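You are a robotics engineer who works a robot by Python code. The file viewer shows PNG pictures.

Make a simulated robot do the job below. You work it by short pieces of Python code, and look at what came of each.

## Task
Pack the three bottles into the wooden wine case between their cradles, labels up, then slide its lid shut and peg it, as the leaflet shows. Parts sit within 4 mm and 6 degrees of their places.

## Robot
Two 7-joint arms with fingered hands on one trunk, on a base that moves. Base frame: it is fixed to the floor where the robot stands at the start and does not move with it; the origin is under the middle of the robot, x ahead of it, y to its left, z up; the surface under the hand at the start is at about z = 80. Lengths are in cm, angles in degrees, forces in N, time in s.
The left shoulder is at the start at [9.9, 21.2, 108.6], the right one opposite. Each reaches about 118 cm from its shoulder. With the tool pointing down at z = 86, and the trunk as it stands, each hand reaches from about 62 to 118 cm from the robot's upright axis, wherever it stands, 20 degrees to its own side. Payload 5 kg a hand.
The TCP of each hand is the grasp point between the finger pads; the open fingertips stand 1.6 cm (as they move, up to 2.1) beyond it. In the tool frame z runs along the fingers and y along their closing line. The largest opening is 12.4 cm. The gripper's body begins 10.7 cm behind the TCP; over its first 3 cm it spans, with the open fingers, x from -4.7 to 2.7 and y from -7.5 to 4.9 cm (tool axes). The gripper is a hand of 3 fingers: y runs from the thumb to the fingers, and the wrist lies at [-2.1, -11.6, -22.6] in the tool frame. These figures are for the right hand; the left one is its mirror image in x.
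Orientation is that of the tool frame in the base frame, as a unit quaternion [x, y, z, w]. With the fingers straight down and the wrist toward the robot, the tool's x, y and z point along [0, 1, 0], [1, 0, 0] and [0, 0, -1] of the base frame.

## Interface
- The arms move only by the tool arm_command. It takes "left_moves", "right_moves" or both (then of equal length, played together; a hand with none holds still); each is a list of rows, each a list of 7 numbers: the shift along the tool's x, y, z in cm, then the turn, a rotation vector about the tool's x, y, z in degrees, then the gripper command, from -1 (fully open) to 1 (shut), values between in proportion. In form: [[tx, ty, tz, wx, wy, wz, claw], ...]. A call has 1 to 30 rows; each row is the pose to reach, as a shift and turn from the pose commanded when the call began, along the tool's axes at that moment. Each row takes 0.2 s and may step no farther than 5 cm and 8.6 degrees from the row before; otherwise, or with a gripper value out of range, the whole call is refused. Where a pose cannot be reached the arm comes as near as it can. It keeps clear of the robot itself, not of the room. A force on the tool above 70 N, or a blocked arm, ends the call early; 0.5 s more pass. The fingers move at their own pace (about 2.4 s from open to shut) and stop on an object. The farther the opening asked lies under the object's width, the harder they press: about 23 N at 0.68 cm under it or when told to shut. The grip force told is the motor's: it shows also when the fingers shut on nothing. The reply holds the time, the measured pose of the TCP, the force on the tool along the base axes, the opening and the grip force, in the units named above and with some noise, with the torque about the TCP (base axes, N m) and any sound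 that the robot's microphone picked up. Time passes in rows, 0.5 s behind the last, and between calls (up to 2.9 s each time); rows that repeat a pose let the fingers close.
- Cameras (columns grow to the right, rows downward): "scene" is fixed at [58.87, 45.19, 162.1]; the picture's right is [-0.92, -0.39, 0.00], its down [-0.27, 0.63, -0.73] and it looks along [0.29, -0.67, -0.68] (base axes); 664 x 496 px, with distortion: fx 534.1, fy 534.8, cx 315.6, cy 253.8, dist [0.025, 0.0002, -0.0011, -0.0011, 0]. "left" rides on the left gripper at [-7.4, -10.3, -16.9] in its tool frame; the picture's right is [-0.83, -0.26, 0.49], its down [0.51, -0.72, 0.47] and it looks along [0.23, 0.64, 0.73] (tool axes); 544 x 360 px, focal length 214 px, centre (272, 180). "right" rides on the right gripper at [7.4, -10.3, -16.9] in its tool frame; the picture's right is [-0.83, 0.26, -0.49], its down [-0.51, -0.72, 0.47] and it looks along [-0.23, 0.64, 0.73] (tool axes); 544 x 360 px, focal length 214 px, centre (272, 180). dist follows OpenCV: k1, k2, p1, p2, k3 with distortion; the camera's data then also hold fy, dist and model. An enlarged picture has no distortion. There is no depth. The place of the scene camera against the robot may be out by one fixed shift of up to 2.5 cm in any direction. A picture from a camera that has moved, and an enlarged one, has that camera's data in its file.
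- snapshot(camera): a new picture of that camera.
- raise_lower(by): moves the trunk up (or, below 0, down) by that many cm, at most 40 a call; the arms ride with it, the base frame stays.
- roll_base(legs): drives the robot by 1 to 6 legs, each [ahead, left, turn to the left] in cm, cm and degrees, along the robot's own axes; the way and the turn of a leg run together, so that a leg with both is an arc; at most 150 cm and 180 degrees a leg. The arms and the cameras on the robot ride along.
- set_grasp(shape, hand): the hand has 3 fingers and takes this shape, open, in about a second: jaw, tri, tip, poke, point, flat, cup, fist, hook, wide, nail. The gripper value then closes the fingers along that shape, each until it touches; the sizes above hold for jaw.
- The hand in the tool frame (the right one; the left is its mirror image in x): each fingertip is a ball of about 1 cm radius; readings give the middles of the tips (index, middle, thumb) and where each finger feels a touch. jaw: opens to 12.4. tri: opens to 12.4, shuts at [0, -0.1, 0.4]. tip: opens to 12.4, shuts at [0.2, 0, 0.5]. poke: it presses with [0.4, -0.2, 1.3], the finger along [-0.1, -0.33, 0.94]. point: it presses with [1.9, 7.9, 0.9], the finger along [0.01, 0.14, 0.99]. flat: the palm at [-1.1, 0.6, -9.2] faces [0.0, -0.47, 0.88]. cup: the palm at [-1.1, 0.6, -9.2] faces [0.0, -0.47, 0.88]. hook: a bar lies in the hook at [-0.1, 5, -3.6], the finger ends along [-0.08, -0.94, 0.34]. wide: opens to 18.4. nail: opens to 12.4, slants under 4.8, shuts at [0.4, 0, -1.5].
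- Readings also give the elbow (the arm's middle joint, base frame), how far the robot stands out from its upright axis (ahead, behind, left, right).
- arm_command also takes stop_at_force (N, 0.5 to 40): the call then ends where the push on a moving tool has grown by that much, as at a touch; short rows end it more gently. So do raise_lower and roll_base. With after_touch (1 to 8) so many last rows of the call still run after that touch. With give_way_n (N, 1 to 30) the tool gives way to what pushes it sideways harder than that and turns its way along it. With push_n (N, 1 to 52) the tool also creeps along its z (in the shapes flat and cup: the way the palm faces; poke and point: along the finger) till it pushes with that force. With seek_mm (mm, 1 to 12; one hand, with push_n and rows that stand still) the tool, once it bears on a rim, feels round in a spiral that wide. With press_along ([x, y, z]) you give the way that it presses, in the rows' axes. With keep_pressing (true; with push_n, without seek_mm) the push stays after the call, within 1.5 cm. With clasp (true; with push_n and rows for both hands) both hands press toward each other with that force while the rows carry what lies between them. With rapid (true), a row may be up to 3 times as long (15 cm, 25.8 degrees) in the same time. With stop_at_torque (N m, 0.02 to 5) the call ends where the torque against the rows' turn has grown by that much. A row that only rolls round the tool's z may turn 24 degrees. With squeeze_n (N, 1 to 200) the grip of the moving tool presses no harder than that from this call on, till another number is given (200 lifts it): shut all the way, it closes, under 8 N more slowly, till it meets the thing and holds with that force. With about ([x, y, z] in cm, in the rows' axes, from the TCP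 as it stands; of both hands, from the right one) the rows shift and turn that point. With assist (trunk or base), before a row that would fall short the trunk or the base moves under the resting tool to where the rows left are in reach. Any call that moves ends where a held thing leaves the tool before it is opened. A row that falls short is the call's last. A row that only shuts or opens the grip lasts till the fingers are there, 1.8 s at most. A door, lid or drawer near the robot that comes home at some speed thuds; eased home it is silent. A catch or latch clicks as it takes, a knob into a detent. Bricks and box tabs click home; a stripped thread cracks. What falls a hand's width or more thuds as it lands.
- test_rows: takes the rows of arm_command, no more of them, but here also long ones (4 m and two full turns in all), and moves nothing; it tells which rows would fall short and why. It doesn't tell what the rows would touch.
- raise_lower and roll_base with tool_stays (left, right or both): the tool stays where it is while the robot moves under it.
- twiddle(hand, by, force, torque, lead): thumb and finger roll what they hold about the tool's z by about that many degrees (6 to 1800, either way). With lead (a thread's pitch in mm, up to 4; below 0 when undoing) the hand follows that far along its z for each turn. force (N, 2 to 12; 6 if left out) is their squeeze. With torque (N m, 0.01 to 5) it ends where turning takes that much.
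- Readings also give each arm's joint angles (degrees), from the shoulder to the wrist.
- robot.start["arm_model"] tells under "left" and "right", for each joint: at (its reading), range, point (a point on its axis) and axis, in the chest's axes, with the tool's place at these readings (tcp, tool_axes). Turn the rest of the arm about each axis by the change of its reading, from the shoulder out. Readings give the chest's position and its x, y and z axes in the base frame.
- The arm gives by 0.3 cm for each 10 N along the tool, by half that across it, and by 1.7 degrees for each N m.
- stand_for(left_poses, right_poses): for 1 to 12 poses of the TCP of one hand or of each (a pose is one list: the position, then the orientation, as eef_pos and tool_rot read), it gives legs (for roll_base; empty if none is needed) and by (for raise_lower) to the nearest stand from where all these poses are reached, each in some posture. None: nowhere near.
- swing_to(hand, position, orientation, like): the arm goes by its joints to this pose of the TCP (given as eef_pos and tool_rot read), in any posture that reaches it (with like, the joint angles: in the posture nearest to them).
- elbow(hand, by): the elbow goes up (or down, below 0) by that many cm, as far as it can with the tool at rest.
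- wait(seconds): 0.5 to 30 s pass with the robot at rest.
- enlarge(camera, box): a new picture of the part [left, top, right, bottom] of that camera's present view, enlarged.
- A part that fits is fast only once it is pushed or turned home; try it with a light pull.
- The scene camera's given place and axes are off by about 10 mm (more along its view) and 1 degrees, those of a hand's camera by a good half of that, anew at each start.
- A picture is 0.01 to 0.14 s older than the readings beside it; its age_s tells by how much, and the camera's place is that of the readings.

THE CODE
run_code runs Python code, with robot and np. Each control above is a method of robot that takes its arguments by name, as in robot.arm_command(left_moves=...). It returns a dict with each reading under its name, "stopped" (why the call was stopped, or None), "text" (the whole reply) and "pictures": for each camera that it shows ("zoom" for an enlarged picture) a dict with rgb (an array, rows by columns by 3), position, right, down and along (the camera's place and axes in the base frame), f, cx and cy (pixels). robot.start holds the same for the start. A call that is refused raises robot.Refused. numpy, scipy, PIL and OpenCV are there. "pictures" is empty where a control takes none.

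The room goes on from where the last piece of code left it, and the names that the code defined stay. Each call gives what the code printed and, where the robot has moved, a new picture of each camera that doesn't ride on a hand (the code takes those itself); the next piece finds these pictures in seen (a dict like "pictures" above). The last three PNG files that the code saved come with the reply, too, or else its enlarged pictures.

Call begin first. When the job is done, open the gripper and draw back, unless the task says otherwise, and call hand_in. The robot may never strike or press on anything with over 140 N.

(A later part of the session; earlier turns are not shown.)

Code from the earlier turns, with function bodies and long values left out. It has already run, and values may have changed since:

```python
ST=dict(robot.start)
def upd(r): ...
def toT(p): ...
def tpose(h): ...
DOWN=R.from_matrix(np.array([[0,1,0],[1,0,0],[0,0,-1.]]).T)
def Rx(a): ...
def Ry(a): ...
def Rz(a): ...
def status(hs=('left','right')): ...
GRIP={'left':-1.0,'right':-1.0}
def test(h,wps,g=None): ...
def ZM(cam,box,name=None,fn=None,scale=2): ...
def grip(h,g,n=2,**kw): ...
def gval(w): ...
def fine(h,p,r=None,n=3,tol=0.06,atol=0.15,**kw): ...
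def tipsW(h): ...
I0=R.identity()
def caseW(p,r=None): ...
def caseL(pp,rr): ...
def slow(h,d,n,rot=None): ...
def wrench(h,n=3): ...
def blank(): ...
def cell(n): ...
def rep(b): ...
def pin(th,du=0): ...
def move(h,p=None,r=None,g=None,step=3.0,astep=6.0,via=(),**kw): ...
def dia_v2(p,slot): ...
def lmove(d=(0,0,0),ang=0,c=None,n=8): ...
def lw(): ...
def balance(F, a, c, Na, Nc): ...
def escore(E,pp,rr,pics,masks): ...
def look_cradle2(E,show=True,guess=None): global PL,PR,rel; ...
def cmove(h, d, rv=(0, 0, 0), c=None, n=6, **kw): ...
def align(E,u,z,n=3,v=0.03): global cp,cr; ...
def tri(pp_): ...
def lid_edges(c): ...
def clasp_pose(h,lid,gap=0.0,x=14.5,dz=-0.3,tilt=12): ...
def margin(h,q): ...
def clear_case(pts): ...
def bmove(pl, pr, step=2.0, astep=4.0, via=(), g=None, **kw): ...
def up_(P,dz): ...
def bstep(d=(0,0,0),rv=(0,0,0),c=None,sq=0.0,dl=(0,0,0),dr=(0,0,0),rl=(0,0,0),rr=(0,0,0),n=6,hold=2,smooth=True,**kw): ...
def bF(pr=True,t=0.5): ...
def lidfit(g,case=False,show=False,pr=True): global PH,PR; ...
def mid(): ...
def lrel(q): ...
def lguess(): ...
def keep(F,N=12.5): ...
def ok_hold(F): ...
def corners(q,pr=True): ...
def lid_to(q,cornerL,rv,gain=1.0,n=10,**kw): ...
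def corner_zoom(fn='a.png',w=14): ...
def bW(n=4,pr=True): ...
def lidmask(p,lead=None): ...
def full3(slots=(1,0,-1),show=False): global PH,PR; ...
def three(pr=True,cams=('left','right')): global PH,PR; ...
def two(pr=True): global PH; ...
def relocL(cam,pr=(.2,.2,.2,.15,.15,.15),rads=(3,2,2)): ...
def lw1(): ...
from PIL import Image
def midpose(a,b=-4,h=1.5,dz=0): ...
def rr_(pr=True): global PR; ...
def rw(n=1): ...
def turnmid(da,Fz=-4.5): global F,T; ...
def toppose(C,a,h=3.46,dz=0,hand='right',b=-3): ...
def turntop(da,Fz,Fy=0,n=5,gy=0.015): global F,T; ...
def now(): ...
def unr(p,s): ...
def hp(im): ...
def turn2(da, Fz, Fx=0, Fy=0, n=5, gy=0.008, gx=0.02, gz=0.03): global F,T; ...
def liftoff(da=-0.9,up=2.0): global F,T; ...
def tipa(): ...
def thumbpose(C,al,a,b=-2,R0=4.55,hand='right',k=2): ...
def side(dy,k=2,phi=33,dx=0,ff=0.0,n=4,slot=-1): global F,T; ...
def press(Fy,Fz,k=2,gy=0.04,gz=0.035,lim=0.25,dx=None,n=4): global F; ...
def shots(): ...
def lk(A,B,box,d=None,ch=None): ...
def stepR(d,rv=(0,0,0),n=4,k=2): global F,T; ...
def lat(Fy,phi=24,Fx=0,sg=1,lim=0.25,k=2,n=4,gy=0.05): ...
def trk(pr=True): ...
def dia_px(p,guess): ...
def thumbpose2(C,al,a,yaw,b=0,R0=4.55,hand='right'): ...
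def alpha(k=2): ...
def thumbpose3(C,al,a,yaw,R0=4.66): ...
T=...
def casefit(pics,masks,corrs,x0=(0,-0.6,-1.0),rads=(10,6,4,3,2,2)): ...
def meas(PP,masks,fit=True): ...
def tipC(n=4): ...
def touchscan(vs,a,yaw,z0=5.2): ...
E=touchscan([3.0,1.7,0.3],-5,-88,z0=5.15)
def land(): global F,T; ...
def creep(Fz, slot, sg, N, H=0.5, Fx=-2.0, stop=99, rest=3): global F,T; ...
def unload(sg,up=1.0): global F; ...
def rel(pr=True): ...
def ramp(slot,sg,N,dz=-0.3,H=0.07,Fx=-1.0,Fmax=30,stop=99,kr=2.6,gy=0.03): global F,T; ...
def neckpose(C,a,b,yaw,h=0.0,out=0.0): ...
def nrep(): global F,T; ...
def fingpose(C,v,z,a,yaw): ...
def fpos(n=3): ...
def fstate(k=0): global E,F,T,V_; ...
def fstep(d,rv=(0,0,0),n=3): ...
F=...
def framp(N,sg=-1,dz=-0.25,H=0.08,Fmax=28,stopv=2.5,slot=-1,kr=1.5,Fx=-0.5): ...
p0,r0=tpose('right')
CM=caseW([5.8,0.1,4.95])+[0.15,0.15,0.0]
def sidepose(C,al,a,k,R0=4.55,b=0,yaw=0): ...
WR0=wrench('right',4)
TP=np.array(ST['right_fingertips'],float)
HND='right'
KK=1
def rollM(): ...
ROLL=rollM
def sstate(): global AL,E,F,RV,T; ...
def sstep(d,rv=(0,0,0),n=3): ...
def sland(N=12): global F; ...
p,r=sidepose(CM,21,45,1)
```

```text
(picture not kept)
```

```python
for i in range(4):
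    sstep([np.clip(F[0]*0.03,-.08,.08),np.clip((F[1]-0.03*F[2])*0.03,-.1,.1),-0.16])
    if RV>-2: break
for i in range(4):
    sstep([0,0.07,0])
    if RV>-2: break
print(ST['right_fingertips'],ST['right_touch']); blank()
```

```text
6603 [ 0.3  1.5 10.5] T 16 E [1.48 4.35] al 19 rx 44.9 tx -1.25  ROLL -8.06
6605 [ 1.4  0.9 11.4] T 18 E [1.5  4.25] al 19 rx 45.0 tx -1.25  ROLL -7.04
6606 [ 0.6  2.3 15.1] T 23 E [1.51 4.23] al 20 rx 45.0 tx -1.25  c1(al 26 r 4.24 d[-0.  -0.2  0.6]) ROLL -7.08
6608 [ 0.3  2.4 18.4] T 33 E [1.79 4.09] al 24 rx 45.1 tx -1.25  c1(al 31 r 4.09 d[-0.2 -0.3  0.6]) ROLL -5.65
6609 [ 1.2  2.3 17.6] T 29 E [1.7  4.13] al 22 rx 45.0 tx -1.25  c1(al 30 r 4.20 d[-0.1 -0.3  0.7]) ROLL -5.55
6611 [-0.   1.8 16.7] T 32 E [1.79 4.14] al 23 rx 45.1 tx -1.25  c1(al 30 r 4.28 d[-0.1 -0.3  0.6]) ROLL -5.46
6612 [ 0.4  4.1 13.7] T 17 E [2.03 4.06] al 27 rx 45.0 tx -1.25  ROLL -7.33
6614 [-0.4  3.8 13.2] T 16 E [2.06 4.05] al 27 rx 44.9 tx -1.25  ROLL -6.99
[[1.27, 0.79, 0.39], [-1.25, 0.25, 0.3], [0.09, -0.24, 0.26]] None
at 6614 s; pictures: scene, z.png
```

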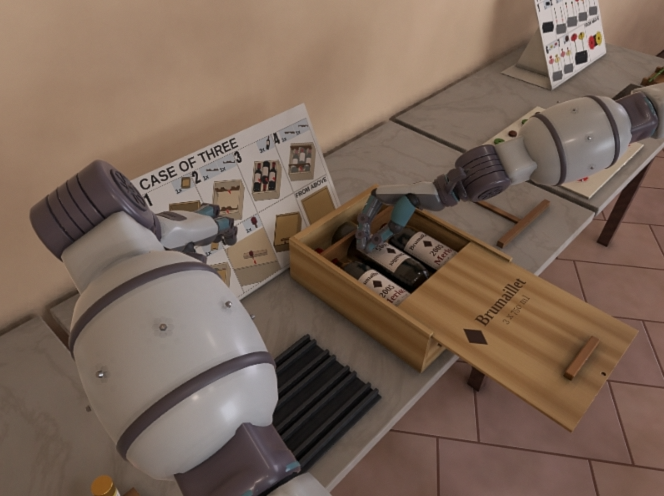

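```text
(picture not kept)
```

```python
sstep([0,0.0,0.45]); sstep([0,0.2,0.8])
cmove('right',[0,0,2.0],n=4)
grip('right',1,3); TP=np.array(ST['right_fingertips'],float)
p,r=sidepose(CM,14,58,1)
test('right',[(p+[0,0,3],r),(p,r),(p+[0,0.8,-1.5],r)])
move('right',p+[0,0,2.8],r,step=1,astep=4,stop_at_force=3); move('right',p+[0,0,1.0],r,step=0.6,stop_at_force=2); fine('right',p+[0,0,0.7],r); WR0=wrench('right',4); status('right'); print(ROLL())
sland()
z=ZM('scene',[320,170,460,275])
```

```text
6615 [-0.6  1.7  7.3] T 10 E [2.02 4.01] al 27 rx 44.8 tx -1.25  ROLL -8.90
6617 [ 0.1 -0.1  0.3] T 5 E [2.13 4.35] al 26 rx 44.6 tx -1.25  ROLL -9.56
right opening 0.0 grip 23.0 tips [[1.27, 0.79, 0.39], [-1.25, 0.34, 0.41], [0.09, -0.24, 0.26]] 
every row is in reach
right fingertips at the last pose, as now bent (base frame): [[79.7, -32.2, 89.9], [78.8, -33.2, 87.8], [78.5, -32.5, 89.1]]
right p [85.25 -2.38 91.29] rv/DOWN [57.85  0.02 -0.  ] F [ 0.09 -0.5   0.  ] T [0. 0. 0.] open 0.0 grip 22.5
    q [93.3, 39.9, -97.5, 87.5, 52.7, -6.0, 93.5] elbow [ 45.1  -52.46 117.04]
-9.560048013300248
6632 [-0.  -0.1  2.3] T 2 E [0.96 4.31] al 13 rx 57.9 tx -1.25  ROLL -9.91
at 6633 s; pictures: scene, 11294_zoom.png, 11302_zoom.png, 11303_zoom.png
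```

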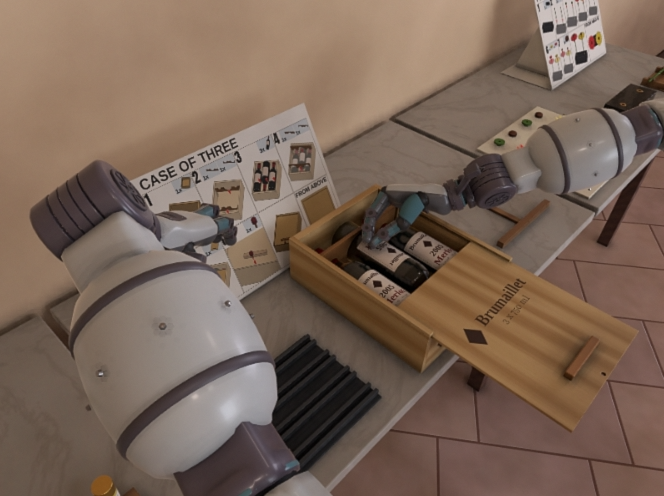

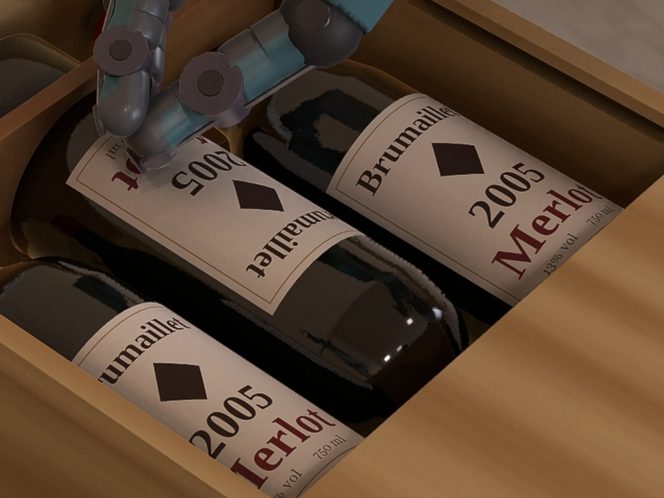

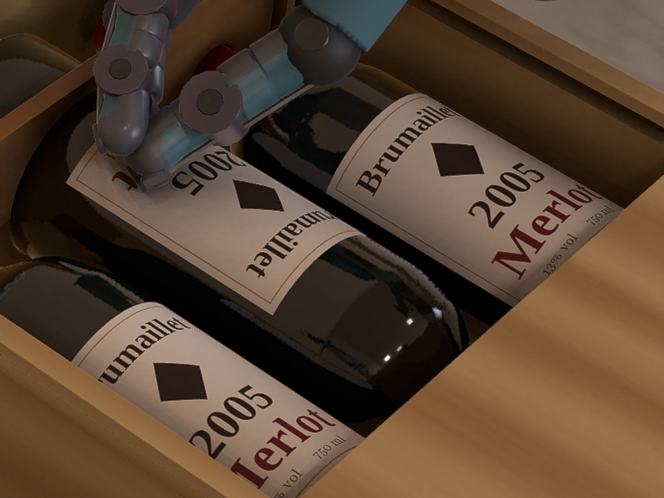

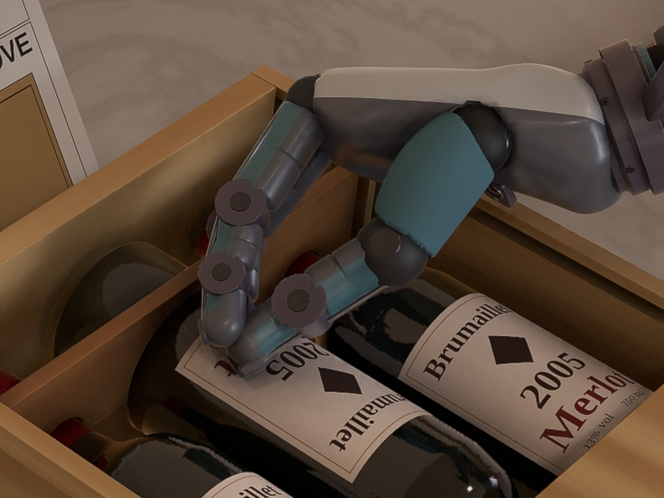

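```python
for i in range(8):
    sstep([np.clip(F[0]*0.03,-.08,.08),np.clip((F[1]-0.05*F[2])*0.03,-.1,.1),-0.22])
    if RV>-3 or F[2]>24: break
for i in range(5):
    if RV>-3: break
    sstep([0,0.06,np.clip((F[2]-26)*0.03,-.08,.05)])
print(ST['right_fingertips'],ST['right_touch']); blank()
```

```text
6634 [-0.1  0.3  6.2] T 5 E [0.85 4.34] al 11 rx 58.1 tx -1.26  ROLL -9.81
6636 [-0.1  0.6 10.4] T 8 E [1.04 4.4 ] al 13 rx 58.2 tx -1.26  ROLL -9.26
6637 [-0.1  0.9 13.1] T 11 E [1.09 4.25] al 14 rx 58.3 tx -1.26  c1(al 3 r 3.77 d[-0.9  1.9 -0.5]) ROLL -7.63
6638 [-0.4  2.1 16.5] T 16 E [1.12 4.22] al 15 rx 58.5 tx -1.26  c1(al 2 r 3.71 d[-1.   1.9 -0.6]) ROLL -7.36
6640 [ 0.1  2.8 19.2] T 20 E [1.15 4.21] al 15 rx 58.6 tx -1.26  c1(al 2 r 3.77 d[-0.9  1.9 -0.6]) ROLL -6.65
6642 [ 0.   2.4 22.8] T 25 E [1.28 4.29] al 17 rx 58.6 tx -1.26  c1(al 23 r 4.20 d[-0.2 -0.3  0.5]) ROLL -5.82
6643 [-0.1  1.8 26.5] T 35 E [1.34 4.22] al 18 rx 58.5 tx -1.28  c1(al 23 r 4.17 d[-0.2 -0.2  0.4]) ROLL -5.63
6644 [-0.   1.9 26. ] T 34 E [1.34 4.22] al 18 rx 58.5 tx -1.28  c1(al 24 r 4.24 d[-0.1 -0.2  0.5]) ROLL -5.52
6646 [-0.4  0.5 25.6] T 36 E [1.36 4.05] al 19 rx 58.6 tx -1.28  c1(al 24 r 4.00 d[-0.2 -0.2  0.5]) ROLL -5.28
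6648 [-0.3  0.3 25.7] T 42 E [1.37 4.05] al 19 rx 58.6 tx -1.28  c1(al 23 r 4.07 d[-0.1 -0.2  0.4]) ROLL -5.18
6649 [-0.2 -0.4 26.1] T 44 E [1.39 4.05] al 19 rx 58.4 tx -1.28  c1(al 24 r 4.10 d[-0.1 -0.2  0.4]) ROLL -5.07
6650 [-0.4 -0.2 25.8] T 43 E [1.39 4.05] al 19 rx 58.4 tx -1.28  c1(al 24 r 4.05 d[-0.1 -0.2  0.4]) ROLL -5.08
[[1.27, 0.79, 0.39], [-1.28, 0.16, 0.3], [0.09, -0.24, 0.26]] [None, [-1.43, -0.03, 0.73], None]
at 6651 s; pictures: scene, z.png
```

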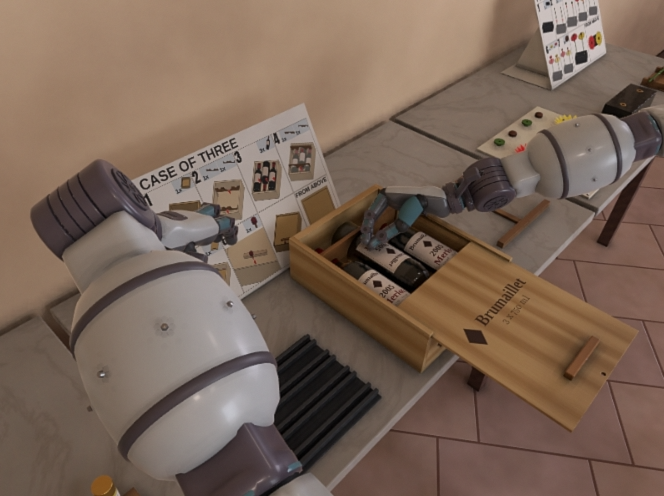

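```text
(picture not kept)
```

```python
for i in range(8):
    Fp=F.copy()
    sstep([0,0.06,np.clip((F[2]-28)*0.035,-.08,.05)-0.02])
    if RV>-2.5 or F[1]>Fp[1]+2: break
print(ST['right_fingertips'],ST['right_touch']); blank()
```

```text
6652 [ 0.2 -1.3 25.5] T 42 E [1.46 3.95] al 20 rx 58.4 tx -1.28  c1(al 6 r 3.73 d[-0.8  1.8 -0.8]) ROLL -4.93
6654 [-0.5 -0.8 27.8] T 47 E [1.5 4.1] al 20 rx 58.5 tx -1.31  c1(al 25 r 4.14 d[-0.2 -0.2  0.4]) ROLL -4.81
6655 [-0.8 -1.3 28.5] T 58 E [1.68 3.89] al 23 rx 58.5 tx -1.31  c1(al 29 r 4.08 d[-0.1 -0.2  0.4]) ROLL -4.67
6656 [-0.8 -1.2 27.6] T 54 E [1.68 3.89] al 23 rx 58.4 tx -1.31  c1(al 30 r 4.15 d[-0.  -0.2  0.5]) ROLL -4.68
6658 [ 0.4 -1.7 27.1] T 54 E [1.6  3.94] al 22 rx 58.5 tx -1.31  c1(al 6 r 3.82 d[-0.8  1.8 -1. ]) ROLL -4.57
6660 [-1.4  0.3 27.3] T 43 E [1.82 3.76] al 26 rx 58.2 tx -1.31  c1(al 29 r 4.03 d[-0.1 -0.2  0.2]) ROLL -4.55
[[1.27, 0.79, 0.39], [-1.31, 0.19, 0.27], [0.09, -0.24, 0.26]] [None, [-1.44, 0.02, 0.48], None]
at 6660 s; pictures: scene, z.png
```

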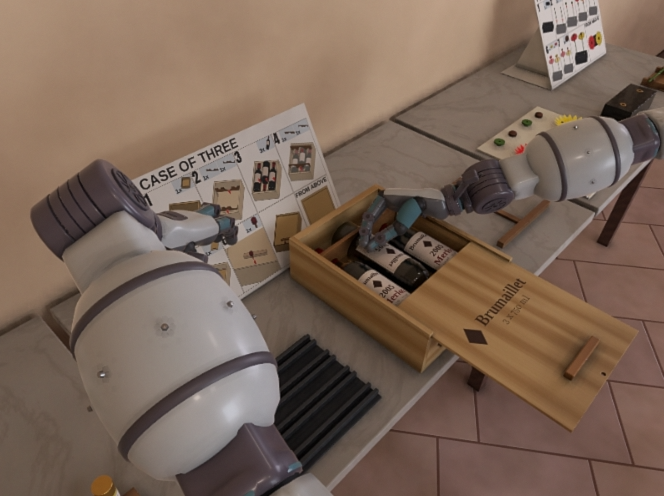

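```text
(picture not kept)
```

```python
for i in range(3): sstep([0,-0.1,0])
for i in range(4): sstep([0,0.0,0.45])
sstep([0,0.2,1.0]); cmove('right',[0,0,2.0],n=4); sstate(); trk(); blank()
```

```text
6661 [-0.6  0.7 27.6] T 43 E [1.81 3.76] al 26 rx 58.4 tx -1.31  c1(al 30 r 4.09 d[-0.1 -0.   0.3]) ROLL -4.57
6663 [-0.9  2.7 27.6] T 37 E [1.74 3.81] al 25 rx 58.4 tx -1.29  c1(al 29 r 4.04 d[-0.1 -0.2  0.4]) ROLL -4.60
6664 [-0.1  3.6 27.6] T 34 E [1.72 3.83] al 24 rx 58.5 tx -1.29  c1(al 28 r 4.00 d[-0.2 -0.1  0.3]) ROLL -4.50
6666 [-0.6  3.7 19.4] T 20 E [1.61 3.98] al 22 rx 58.3 tx -1.32  c1(al 9 r 3.88 d[-0.7  1.9 -0.8]) ROLL -5.79
6667 [-0.7  2.  11.7] T 10 E [1.59 3.89] al 22 rx 58.2 tx -1.35  c1(al 7 r 3.61 d[-0.9  1.9 -0.8]) ROLL -6.81
6669 [0.1 1.  5.7] T 5 E [1.45 3.92] al 20 rx 58.1 tx -1.32  c1(al 5 r 3.63 d[-0.9  1.8 -0.8]) ROLL -8.70
6670 [-0.4  1.3  0.8] T -6 E [1.45 4.24] al 19 rx 57.9 tx -1.32  ROLL -8.86
6672 [-0.6  0.2 -0. ] T -4 E [1.57 4.97] al 17 rx 57.9 tx -1.32  ROLL -8.72
6674 [-0.4 -0.1 -0.3] T -2 E [1.59 7.04] al 13 rx 57.9 tx -1.32  ROLL -8.74
  L 7.7t u0.20 |M -11.8 u0.51 |R 7.5 u0.23
at 6674 s; pictures: scene, z.png
```

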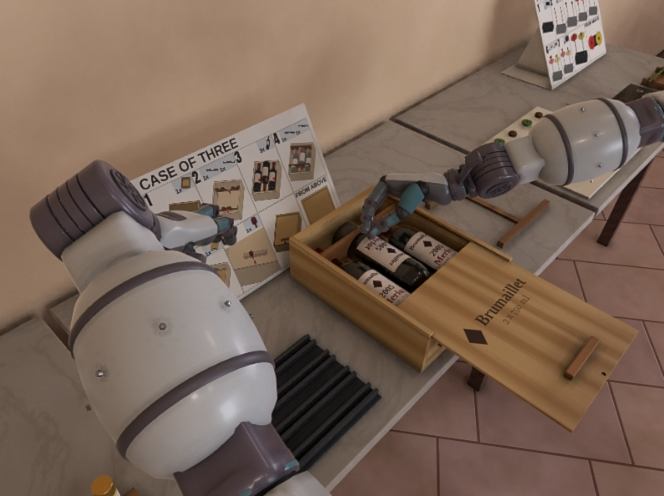

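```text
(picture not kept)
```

```python
p0,r0=tpose('right'); move('right',p0+[0,-3,10],r0,step=2,stop_at_force=4)
move('right',[81,-8,105],Rz(90)*DOWN,via=[([82,-8,104],Rz(0)*DOWN),([81,-8,105],Rz(45)*DOWN)],astep=8,stop_at_force=5)
upd(robot.set_grasp(shape='jaw',hand='right')); GRIP['right']=-1; grip('right',-1,4,squeeze_n=200); upd(robot.wait(seconds=1.0))
grip('right',gval(8.0),6); upd(robot.wait(seconds=1.0)); TP=np.array(ST['right_fingertips'],float); print(TP,ST['right_opening'])
CM=caseW([1.8,7.97,4.95])+[0.12,0.15,-0.08]
for a in (-24,-28,-32):
    p,r=sidepose(CM,-24,a,2,R0=4.6,yaw=90); print(a,p,[caseL(p+r.apply(t),I0)[0].round(2) for t in TP])
test('right',[(p+[0,0,11],r),(p,r),(p+[0,-0.8,-1.5],r)]); status('right')
```

```text
right opening 11.74 grip 0.1 tips [[0.88, 6.97, 0.39], [-1.54, 7.13, 0.54], [0.06, -7.43, 0.17]] 
right opening 7.83 grip 0.0 tips [[0.91, 5.01, 0.44], [-1.45, 5.01, 0.5], [0.02, -4.97, 0.25]] 
[[ 0.91  5.01  0.44]
 [-1.45  5.01  0.5 ]
 [ 0.02 -4.97  0.25]] 7.83
-24 [81.59  6.85 87.18] [array([ 1.04, 15.29,  4.84]), array([ 3.4 , 15.26,  4.78]), array([1.92, 6.25, 9.07])]
-28 [81.59  6.72 86.86] [array([ 1.04, 14.97,  4.22]), array([ 3.4 , 14.94,  4.17]), array([1.92, 6.25, 9.07])]
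-32 [81.59  6.56 86.55] [array([ 1.04, 14.61,  3.62]), array([ 3.4 , 14.58,  3.57]), array([1.92, 6.25, 9.07])]
every row is in reach
right fingertips at the last pose, as now bent (base frame): [[78.7, -20.6, 81.9], [80.9, -21.5, 81.9], [76.4, -28.7, 87.4]]
right p [ 80.93  -8.05 105.17] rv/DOWN [ 0.11 -0.07 89.92] F [-0.89  0.08  0.1 ] T [ 0.01 -0.01  0.01] open 7.83 grip 0.0
    q [115.1, 34.1, -97.6, 80.0, 122.9, -59.9, -53.5] elbow [ 49.61 -48.15 131.58]
at 6692 s; pictures: scene
```

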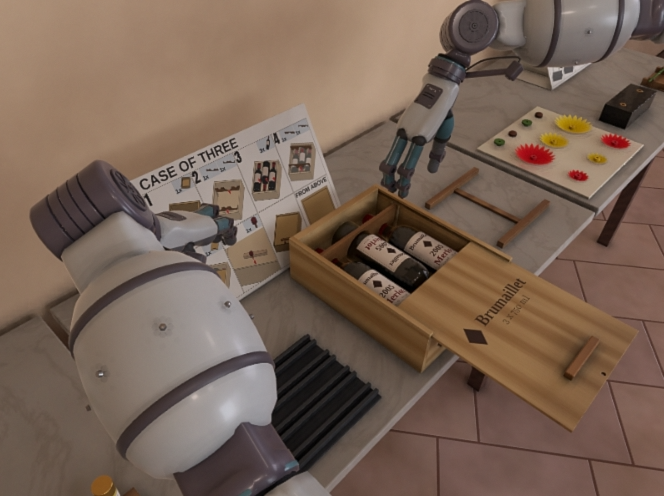

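```python
KK=2
def rollL():
    o=trk(False); return (o[1][1]-o[0][1]-8.9) if 0 in o and 1 in o else (o[1][1]-o[-1][1]+10.4 if 1 in o and -1 in o else np.nan)
ROLL=rollL
p,r=sidepose(CM,-24,-28,2,R0=4.6,yaw=90)
move('right',p+[0,1.2,12],r,step=2,astep=6,stop_at_force=4)
move('right',p+[0,1.2,2.0],r,step=1.2,stop_at_force=3); fine('right',p+[0,0.2,1.0],r); WR0=wrench('right',4); status('right'); trk()
for i in range(10):
    slow('right',[0,-0.12,0],2); F=toT(ST['right_force'])-WR0[0]
    if F[1]>1.5: break
sstate(); print(i,fpos() if 0 else np.mean([(upd(robot.wait(seconds=0.5)),tipsW('right')[2]-CM)[1] for j in range(3)],0))
z=ZM('scene',[290,190,450,310])
```

```text
right p [81.66  7.   87.77] rv/DOWN [-21.98  21.77  88.03] F [-0.59  0.41 -0.4 ] T [-0.03 -0.01  0.01] open 7.83 grip 0.0
    q [111.5, 3.2, -113.7, 58.6, 108.7, -62.5, -39.2] elbow [ 55.94 -24.1  127.74]
  L 7.7t u0.20 |M -11.8 u0.51 |R 7.5 u0.23
6716 [-0.4  1.8 -0.2] T -2 E [-2.57  5.1 ] al -27 rx -27.8 tx -0.02  c0(al 87 r 5.41 d[-0.1 -0.8  0.4]) c1(al 87 r 5.41 d[-0.  -0.7  0.4]) ROLL 10.61
6 [ 0.15 -2.54  5.12]
at 6717 s; pictures: scene, 11408_zoom.png, 11417_zoom.png, 11421_zoom.png
```

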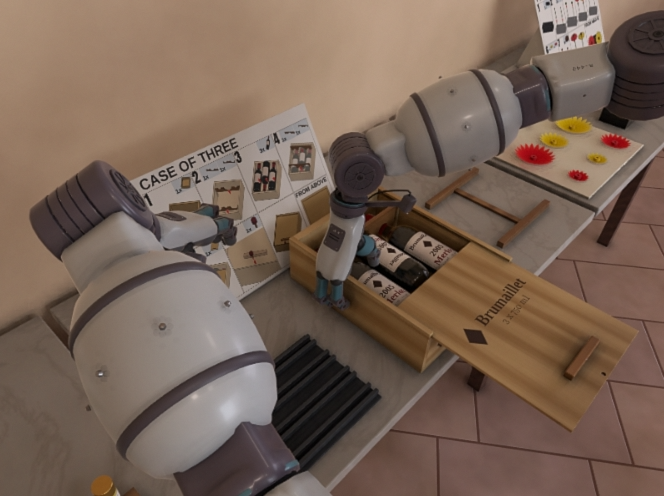

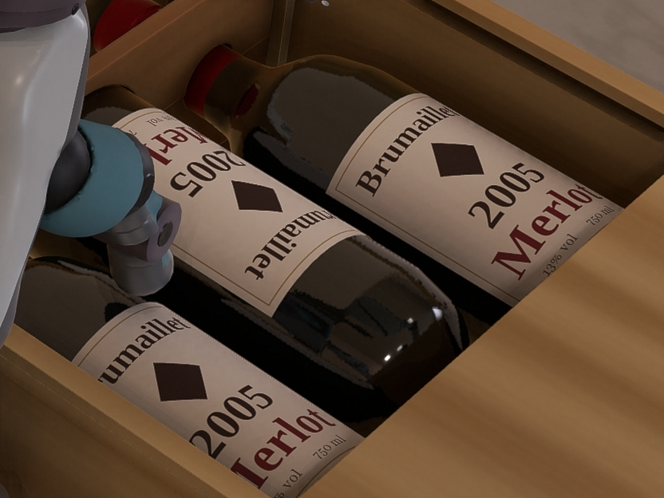

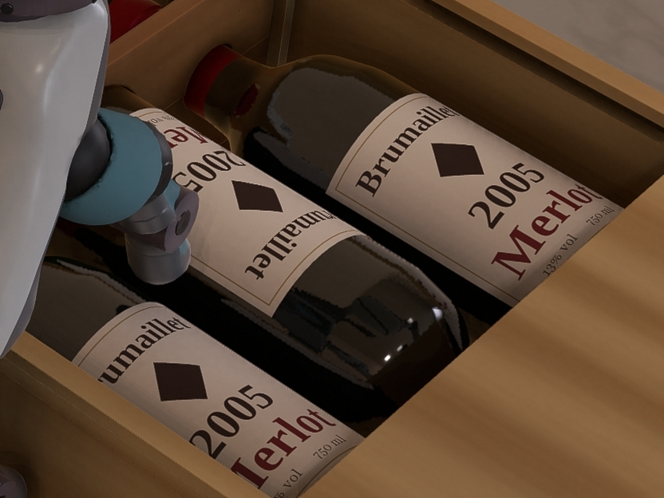

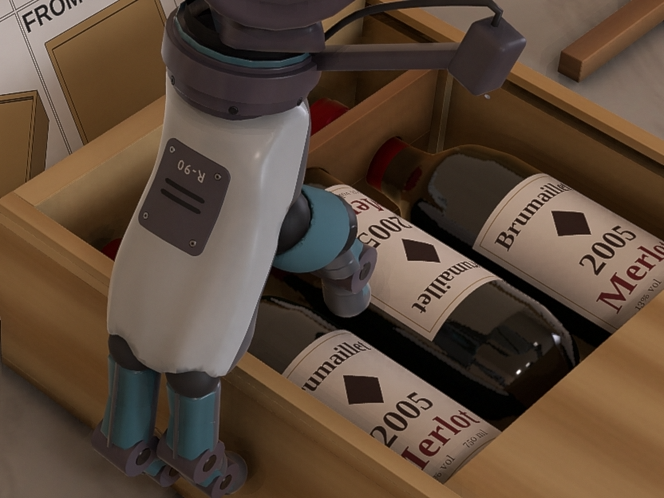

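```python
def sstate():
    global F,T,E,RV,AL,TC
    w=wrench(HND,1); F=w[0]-WR0[0]; p,r=tpose(HND); T=(w[1]-WR0[1]+np.cross(p-CM,F))[0]; E=tipsW(HND)[KK]-CM
    RV=ROLL(); TC=ST[HND+'_touch'] or [None]*3; tp=np.array(ST[HND+'_fingertips']); AL=np.degrees(np.arctan2(E[1],E[2]))
    s='W'*sum(TC[k] is not None for k in range(3) if k!=KK)
    if TC[KK] is not None:
        c=p+r.apply(TC[KK])-CM; s+=' c(al %.0f r %.2f d%s)'%(np.degrees(np.arctan2(c[1],c[2])),np.hypot(c[1],c[2]),(np.array(TC[KK])-tp[KK]).round(1)[1:])
    print('%.0f'%ST['time_s'],F.round(1),'T %.0f'%T,'E',E[1:].round(2),'al %.0f'%AL,'rx %.1f'%np.degrees(np.arcsin(r.apply([0,0,1])[1])),'op %.2f'%(tp[:2,1].mean()-tp[2,1]),s,'ROLL %.2f'%RV)
cmove('right',[0,0.8,0],n=3)
p,r=sidepose(CM,-23.5,-32,2,R0=4.6,yaw=90); move('right',p+[0,0.1,0.7],r,step=0.5,astep=2); fine('right',p+[0,0,0.45],r,n=2); WR0=wrench('right',3)
sland()
for i in range(4):
    sstep([np.clip(F[0]*0.04,-.08,.08),np.clip((F[1]+0.05*F[2])*0.05,-.12,.12) if TC[0] is None and TC[1] is None else -0.08,-0.18])
    if F[2]>12: break
blank()
```

```text
6728 [0.7 0.1 1.9] T -5 E [-1.97  3.9 ] al -27 rx -32.0 op 10.05  c(al -29 r 3.50 d[0.7 0.5]) ROLL 10.49
6730 [ 0.3 -1.   4.6] T -8 E [-1.94  4.1 ] al -25 rx -32.1 op 10.13  c(al -29 r 3.61 d[0.7 0.7]) ROLL 10.48
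6731 [-0.1 -1.3  7.6] T -5 E [-2.04  3.97] al -27 rx -32.3 op 10.17 W c(al -30 r 3.59 d[0.7 0.6]) ROLL 9.70
6733 [-0.5 -1.  10.1] T -9 E [-2.15  3.95] al -29 rx -32.5 op 10.13 WW c(al -31 r 3.66 d[0.7 0.5]) ROLL 8.67
6735 [-0.6 -0.1 12.4] T -13 E [-2.21  4.  ] al -29 rx -32.6 op 10.21 WW c(al -31 r 3.77 d[0.6 0.5]) ROLL 8.10
at 6735 s; pictures: scene, z.png
```

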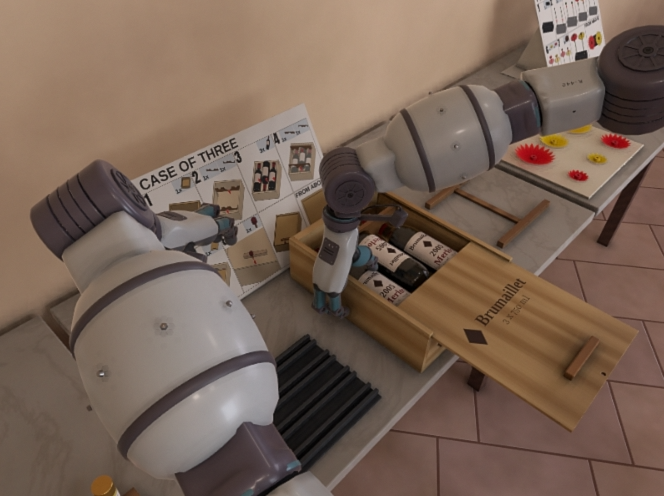

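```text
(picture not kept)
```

```python
for i in range(7):
    sstep([np.clip(F[0]*0.04,-.08,.08),np.clip((F[1]-3.5)*0.05,-.12,.12),-0.22],(0.15,0,0))
    if F[2]>24 or RV<3: break
blank()
```

```text
6737 [ 1.2  1.7 16.7] T -9 E [-2.33  3.66] al -32 rx -32.5 op 10.25 WW c(al -33 r 3.55 d[0.7 0.4]) ROLL 7.12
6739 [ 1.2  2.6 18.7] T -16 E [-2.11  3.71] al -30 rx -32.7 op 10.14 WW c(al -32 r 3.55 d[0.6 0.4]) ROLL 7.14
6740 [ 0.1  1.9 22.2] T -35 E [-2.29  3.76] al -31 rx -32.7 op 10.21 WW c(al -34 r 3.67 d[0.6 0.5]) ROLL 6.86
6742 [-0.1  3.1 26.3] T -18 E [-2.24  3.7 ] al -31 rx -32.8 op 10.12 WW c(al -35 r 3.57 d[0.6 0.5]) ROLL 6.71
at 6742 s; pictures: scene, z.png
```

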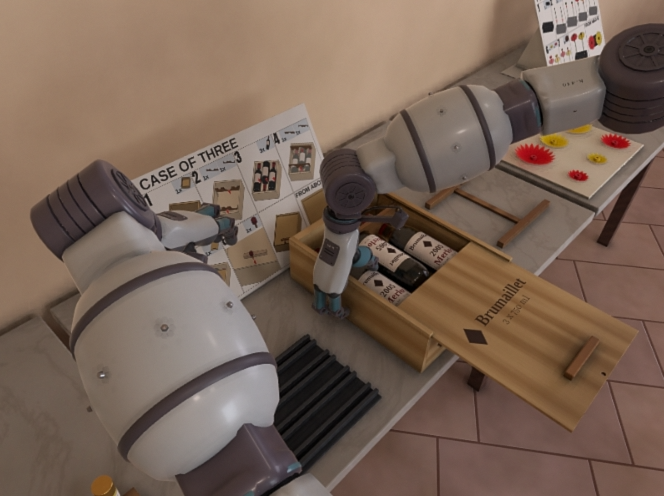

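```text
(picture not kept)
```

```python
def rock(N,sg=1,da=0.7,Fy=4,Fz=26,stop=0.0):
    for i in range(N):
        sstep([np.clip(F[0]*0.04,-.08,.08),-sg*da*0.085+np.clip((F[1]-sg*Fy)*0.03,-.06,.06),-da*0.05+np.clip((F[2]-Fz)*0.03,-.1,.06)],(sg*da,0,0))
        if not sg*RV>stop: break
rock(6); blank()
```

```text
6744 [-1.8  4.4 25.7] T -49 E [-2.33  3.66] al -32 rx -32.3 op 10.13 WW c(al -34 r 3.68 d[0.5 0.4]) ROLL 6.55
6746 [-0.3  3.9 26.9] T -33 E [-2.38  3.6 ] al -33 rx -31.3 op 10.12 WW c(al -34 r 3.61 d[0.6 0.3]) ROLL 6.46
6748 [ 1.4  3.4 26.3] T -46 E [-2.38  3.6 ] al -33 rx -31.1 op 10.12 WW c(al -34 r 3.60 d[0.6 0.3]) ROLL 6.35
6750 [ 0.3  4.7 25.9] T -56 E [-2.43  3.71] al -33 rx -30.3 op 10.09 WW c(al -33 r 3.70 d[0.6 0.3]) ROLL 5.46
6752 [ 0.3  3.6 26.2] T -51 E [-2.47  3.66] al -34 rx -29.5 op 10.07 WW c(al -35 r 3.73 d[0.6 0.4]) ROLL 4.72
6754 [-0.2  3.5 15.9] T 21 E [-2.64  3.04] al -41 rx -27.2 op 9.98 WW c(al -41 r 3.56 d[0.4 0.1]) ROLL -2.86
at 6754 s; pictures: scene, z.png
```

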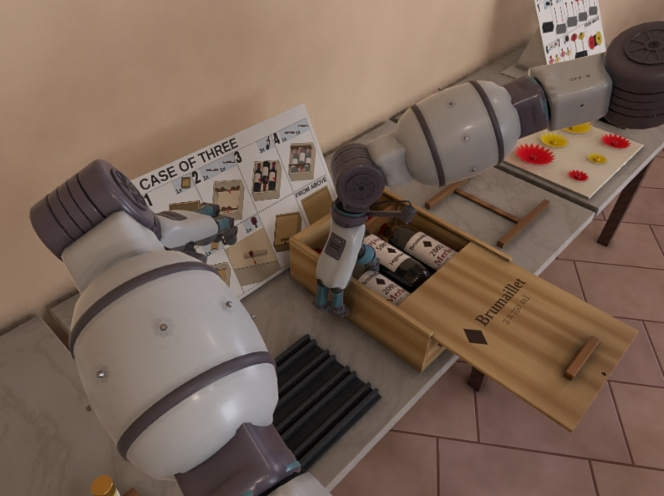

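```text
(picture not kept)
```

```python
for i in range(4):
    sstep([np.clip(F[0]*0.04,-.08,.08),0.06+np.clip((F[1]-2.5)*0.03,-.06,.06),0.04+np.clip((F[2]-11)*0.03,-.05,.12)],(-0.7,0,0))
    if RV>0.3: break
blank()
```

```text
6756 [-0.8  1.9 13.5] T 8 E [-2.65  3.06] al -41 rx -28.0 op 10.07 WW c(al -41 r 3.54 d[0.5 0.2]) ROLL -3.37
6757 [ 1.   2.2 13.4] T 9 E [-2.62  3.16] al -40 rx -28.5 op 10.16 WW c(al -43 r 3.60 d[0.4 0.4]) ROLL -3.21
6760 [-1.3  3.3 13.1] T 23 E [-2.56  3.15] al -39 rx -29.3 op 10.05 WW c(al -42 r 3.60 d[0.4 0.3]) ROLL -2.12
6762 [-0.7  2.2 11.7] T 29 E [-2.41  3.11] al -38 rx -29.9 op 10.02 WW c(al -40 r 3.47 d[0.4 0.3]) ROLL -1.04
at 6762 s; pictures: scene, z.png
```

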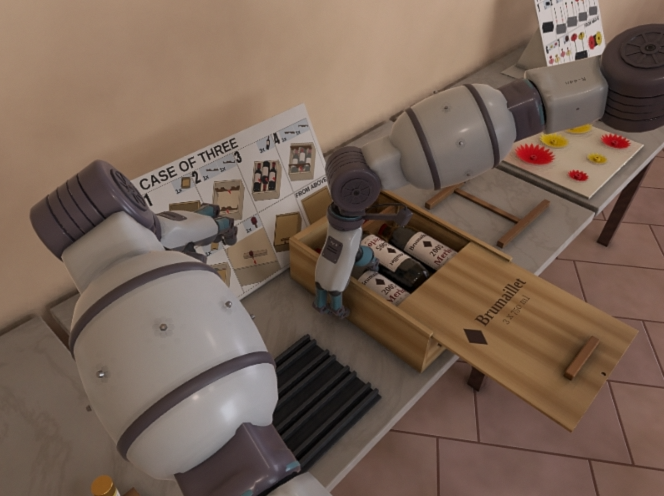

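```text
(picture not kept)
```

```python
for i in range(3):
    sstep([np.clip(F[0]*0.04,-.08,.08),0.06+np.clip((F[1]-2.0)*0.03,-.06,.06),0.04+np.clip((F[2]-9)*0.03,-.05,.12)],(-0.7,0,0))
    if RV>0.7: break
for i in range(6):
    sstep([np.clip(F[0]*0.04,-.08,.08),np.clip((F[1]-1.0)*0.03,-.06,.06),0.22],(0.15,0,0))
    if TC[2] is None: break
blank()
```

```text
6763 [0.6 1.5 9.6] T 37 E [-2.37  3.15] al -37 rx -30.4 op 10.07 WW c(al -39 r 3.55 d[0.3 0.3]) ROLL -0.87
6765 [ 0.5  1.7 10. ] T 44 E [-2.28  3.29] al -35 rx -30.6 op 10.02 WW c(al -35 r 3.58 d[0.4 0.2]) ROLL -0.73
6766 [0.2 1.6 9.9] T 49 E [-2.24  3.31] al -34 rx -31.2 op 10.10 WW c(al -36 r 3.53 d[0.4 0.3]) ROLL -0.61
6768 [-0.6  1.6  4.6] T 28 E [-2.24  3.36] al -34 rx -31.4 op 10.10 WW c(al -34 r 3.54 d[0.4 0.2]) ROLL -0.53
6770 [-2.1  2.1 -0. ] T 9 E [-2.21  3.41] al -33 rx -31.7 op 10.06 WW c(al -34 r 3.54 d[0.4 0.3]) ROLL -0.47
6772 [ 1.7  3.3 -1.2] T 5 E [-2.3   3.23] al -36 rx -31.5 op 9.89 WW c(al -36 r 3.46 d[0.5 0.2]) ROLL -0.49
6774 [-0.6  3.7 -0.9] T 5 E [-2.09  3.56] al -30 rx -31.4 op 9.77 WW c(al -29 r 3.44 d[0.7 0.2]) ROLL -3.04
6776 [ 0.2  1.7 -0.4] T -0 E [-2.11  3.75] al -29 rx -31.3 op 10.03 WW ROLL -4.56
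at 6776 s; pictures: scene, z.png
```

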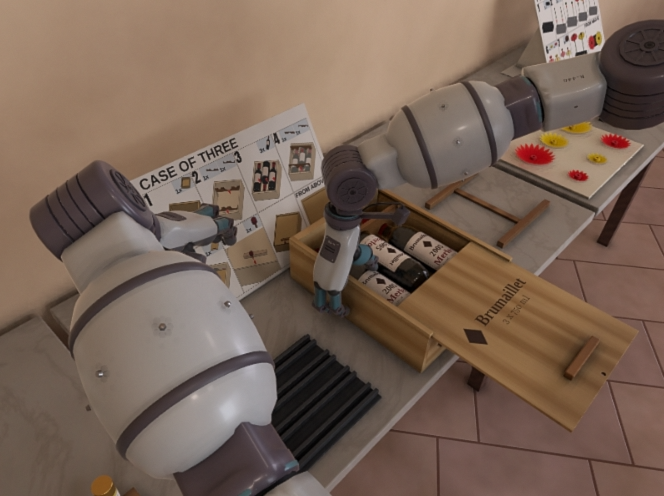

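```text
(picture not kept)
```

```python
for i in range(7):
    sstep([np.clip(F[0]*0.04,-.08,.08),np.clip((F[1]-2.5)*0.03,-.06,.06),-0.2])
    if F[2]>15: break
def back(N,sg=1,da=0.7,Fy=2.5,Fz=18,stop=1.0):
    for i in range(N):
        sstep([np.clip(F[0]*0.04,-.08,.08),sg*da*0.09+np.clip((F[1]-sg*Fy)*0.03,-.06,.06),da*0.04+np.clip((F[2]-Fz)*0.04,-.12,.1)],(-sg*da,0,0))
        if not sg*RV<stop: break
back(7); blank()
```

```text
6778 [0.7 2.  0.8] T 4 E [-2.35  3.74] al -32 rx -31.3 op 10.06 WW c(al -30 r 3.56 d[0.8 0.2]) ROLL -4.57
6780 [-0.3  2.8  0.8] T -3 E [-2.31  3.61] al -33 rx -31.3 op 10.09 WW c(al -29 r 3.48 d[0.8 0.2]) ROLL -4.65
6781 [-0.   3.   4.9] T 15 E [-2.38  3.63] al -33 rx -31.5 op 10.09 WW c(al -34 r 3.54 d[0.7 0.4]) ROLL -4.76
6783 [-1.4  1.1  6.7] T -6 E [-2.23  3.55] al -32 rx -31.7 op 10.13 WW c(al -33 r 3.52 d[0.6 0.4]) ROLL -4.93
6785 [-0.4  1.2  9.2] T 5 E [-2.33  3.66] al -32 rx -31.6 op 10.25 WW c(al -32 r 3.55 d[0.7 0.3]) ROLL -5.06
6786 [ 0.3  1.3 13.5] T -1 E [-2.34  3.35] al -35 rx -32.0 op 10.19 WW c(al -33 r 3.33 d[0.7 0.2]) ROLL -5.73
6788 [ 0.9  2.2 16.4] T 9 E [-2.25  3.37] al -34 rx -31.8 op 10.14 WW c(al -34 r 3.42 d[0.6 0.3]) ROLL -5.99
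6790 [ 0.5 -0.3 17. ] T 9 E [-2.35  3.28] al -36 rx -32.3 op 10.27 WW c(al -34 r 3.38 d[0.6 0.2]) ROLL -5.90
6792 [-1.6  0.6 18.6] T 28 E [-2.35  3.33] al -35 rx -32.8 op 10.27 WW c(al -34 r 3.49 d[0.6 0.1]) ROLL -5.87
6794 [-1.1  0.2 20.3] T 39 E [-2.06  3.42] al -31 rx -33.5 op 10.10 WW c(al -32 r 3.29 d[0.6 0.4]) ROLL -3.57
6796 [ 0.4  1.5 18.4] T 40 E [-2.1  3.4] al -32 rx -33.8 op 10.13 WW c(al -31 r 3.29 d[0.7 0.2]) ROLL -4.03
6798 [-0.2  3.2 16.4] T 55 E [-1.94  3.28] al -31 rx -34.4 op 9.91 WW c(al -30 r 3.32 d[0.5 0.2]) ROLL -4.09
6799 [-0.2  1.6 15.3] T 41 E [-1.94  3.45] al -29 rx -35.1 op 10.06 WW c(al -30 r 3.47 d[0.4 0.3]) ROLL -5.07
6801 [-0.2  4.  15.8] T 36 E [-2.13  3.23] al -33 rx -35.8 op 10.21 WW c(al -32 r 3.29 d[0.6 0.2]) ROLL -5.38
at 6801 s; pictures: scene, z.png
```

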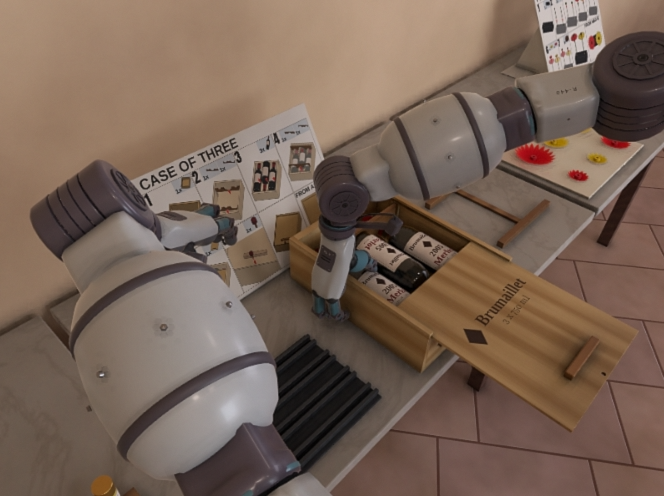

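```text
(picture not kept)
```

```python
for j in range(3):
    upd(robot.wait(seconds=0.5)); p,r=tpose('right')
    print([None if t is None else (p+r.apply(t)-CM).round(2) for t in ST['right_touch']],ST['right_opening'],ST['right_grip_force'],np.array(ST['right_fingertips'])[:,1]); trk()
z=ZM('scene',[290,190,450,310])
```

```text
[array([-0.83,  5.38, -2.94]), array([ 1.66,  5.34, -2.82]), array([-0.07, -1.73,  2.8 ])] 8.02 0.1 [ 4.99  5.   -5.22]
  L -7.8 u0.18 |M -11.1 u0.49 |R 9.2 u0.23
[array([-0.87,  5.48, -2.72]), array([ 1.57,  5.38, -2.91]), array([-0.07, -1.62,  2.88])] 8.14 0.0 [ 4.99  5.   -5.22]
  L -7.5 u0.19 |M -11.1 u0.49 |R 9.2 u0.23
[array([-0.91,  5.42, -2.74]), array([ 1.68,  5.35, -2.85]), array([-0.06, -1.74,  2.88])] 8.06 0.1 [ 5.02  5.   -5.22]
  L -7.6 u0.18 |M -11.1 u0.49 |R 9.2 u0.23
at 6803 s; pictures: scene, 11566_zoom.png, 11568_zoom.png, 11569_zoom.png
```

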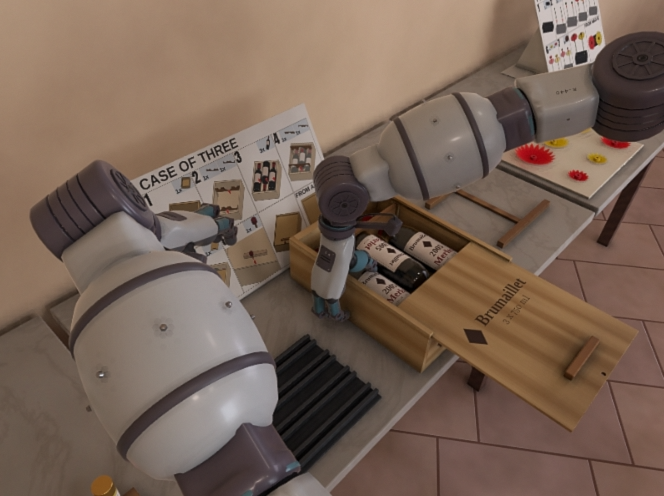

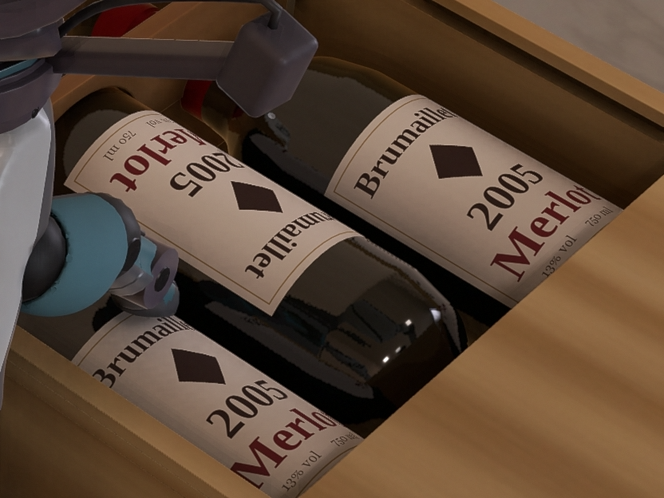

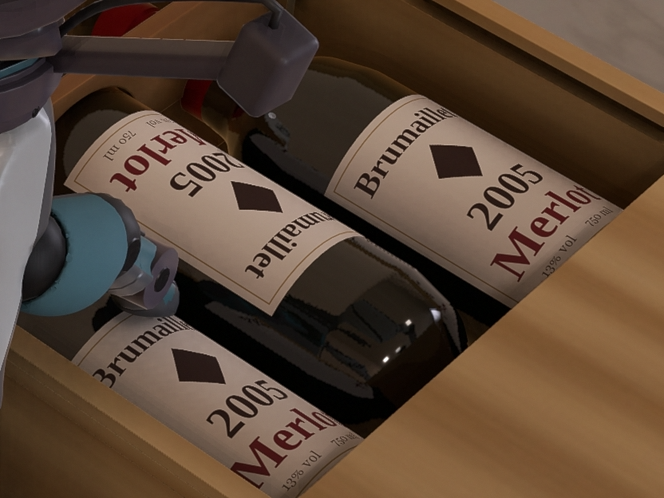

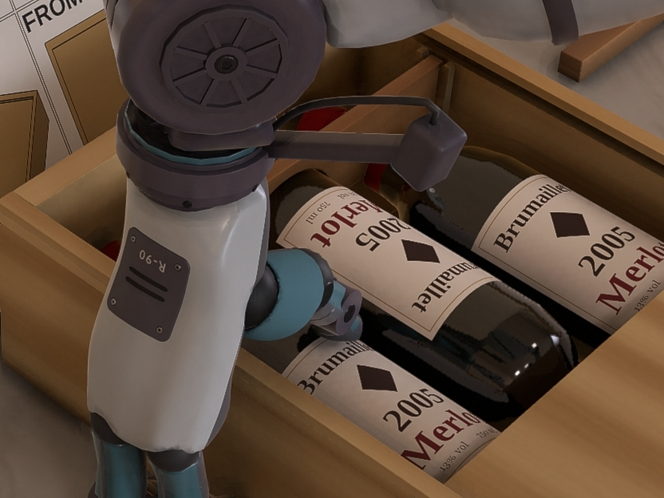

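```python
for i in range(8):
    sstep([np.clip(F[0]*0.04,-.08,.08),np.clip((F[1]-1.0)*0.03,-.06,.06),0.3],(0.3,0,0))
    if TC[2] is None: break
cmove('right',[0,0.5,0.8],n=4); sstate(); trk(); blank()
```

```text
6804 [ 1.   3.  10.5] T 20 E [-2.08  3.39] al -32 rx -36.0 op 10.09 WW c(al -32 r 3.56 d[0.4 0.2]) ROLL -4.75
6806 [0.3 2.8 5.5] T 4 E [-1.81  3.55] al -27 rx -35.7 op 10.04 WW c(al -28 r 3.49 d[0.4 0.3]) ROLL -4.14
6808 [0.8 3.8 2.2] T 15 E [-1.85  3.5 ] al -28 rx -34.9 op 9.91 WW c(al -26 r 3.39 d[0.6 0.1]) ROLL -3.08
6810 [-0.5  2.9  0.1] T 8 E [-1.78  3.76] al -25 rx -34.7 op 9.90 WW c(al -23 r 3.42 d[0.7 0.2]) ROLL -4.11
6812 [-0.1  1.4 -0.8] T -3 E [-1.79  4.14] al -23 rx -34.7 op 9.93 WW ROLL -6.74
6813 [-0.6 -0.1 -0.5] T -1 E [-1.3   4.86] al -15 rx -34.8 op 9.95  ROLL -6.66
  L -8.9 u0.18 |M -11.2 u0.50 |R 9.2 u0.23
at 6813 s; pictures: scene, z.png
```

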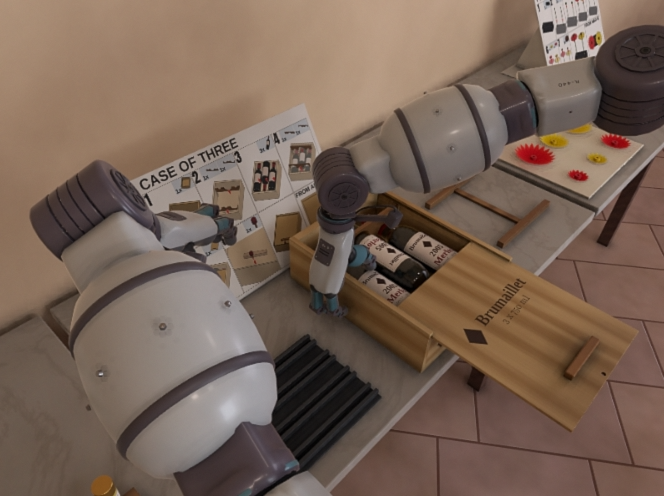

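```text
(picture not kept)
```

```python
cmove('right',[0,0.6,1.0],n=4); p0,r0=tpose('right'); move('right',p0+[0,0.3,11],r0,step=1.5,stop_at_force=3)
grip('right',-1,6); upd(robot.wait(seconds=1.0)); TP=np.array(ST['right_fingertips'],float); print(TP)
SLOT=-1
def rollA():
    global OO
    OO=trk(False); return OO[SLOT][1]+2.1 if SLOT in OO else np.nan
ROLL=rollA
CM=caseW([1.8,-7.97,4.95])+[0.12,0.15,-0.08]
p,r=sidepose(CM,-22,0,2,R0=4.55,yaw=90); print([caseL(p+r.apply(t),I0)[0].round(2) for t in TP])
test('right',[(p+[0,0,8],r),(p,r),(p+[0,-0.8,-1.5],r)])
move('right',p+[0,0,9],r,step=2,astep=6,stop_at_force=4); move('right',p+[0,0,1.2],r,step=1,stop_at_force=2); fine('right',p+[0,0,0.5],r); WR0=wrench('right',3); trk()
sland(); z=ZM('scene',[330,170,470,275])
```

```text
right opening 12.21 grip 0.2 tips [[0.78, 7.05, 0.41], [-1.57, 7.21, 0.49], [0.01, -7.22, 0.2]] 
[[ 0.78  7.05  0.41]
 [-1.57  7.21  0.49]
 [ 0.01 -7.22  0.2 ]]
[array([1.16, 4.75, 8.88]), array([3.51, 4.9 , 8.8 ]), array([ 1.92, -9.52,  9.09])]
every row is in reach
right fingertips at the last pose, as now bent (base frame): [[75.1, -29.6, 87.3], [77.4, -30.4, 87.2], [70.6, -43.2, 87.5]]
  L -9.0 u0.17 |M -11.4t u0.50 |R 9.2 u0.23
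6839 [ 0.2 -0.   0.3] T 5 E [-1.79  4.42] al -22 rx 0.1 op 14.38  ROLL 11.29
at 6839 s; pictures: scene, 11604_zoom.png, 11608_zoom.png, 11609_zoom.png
```

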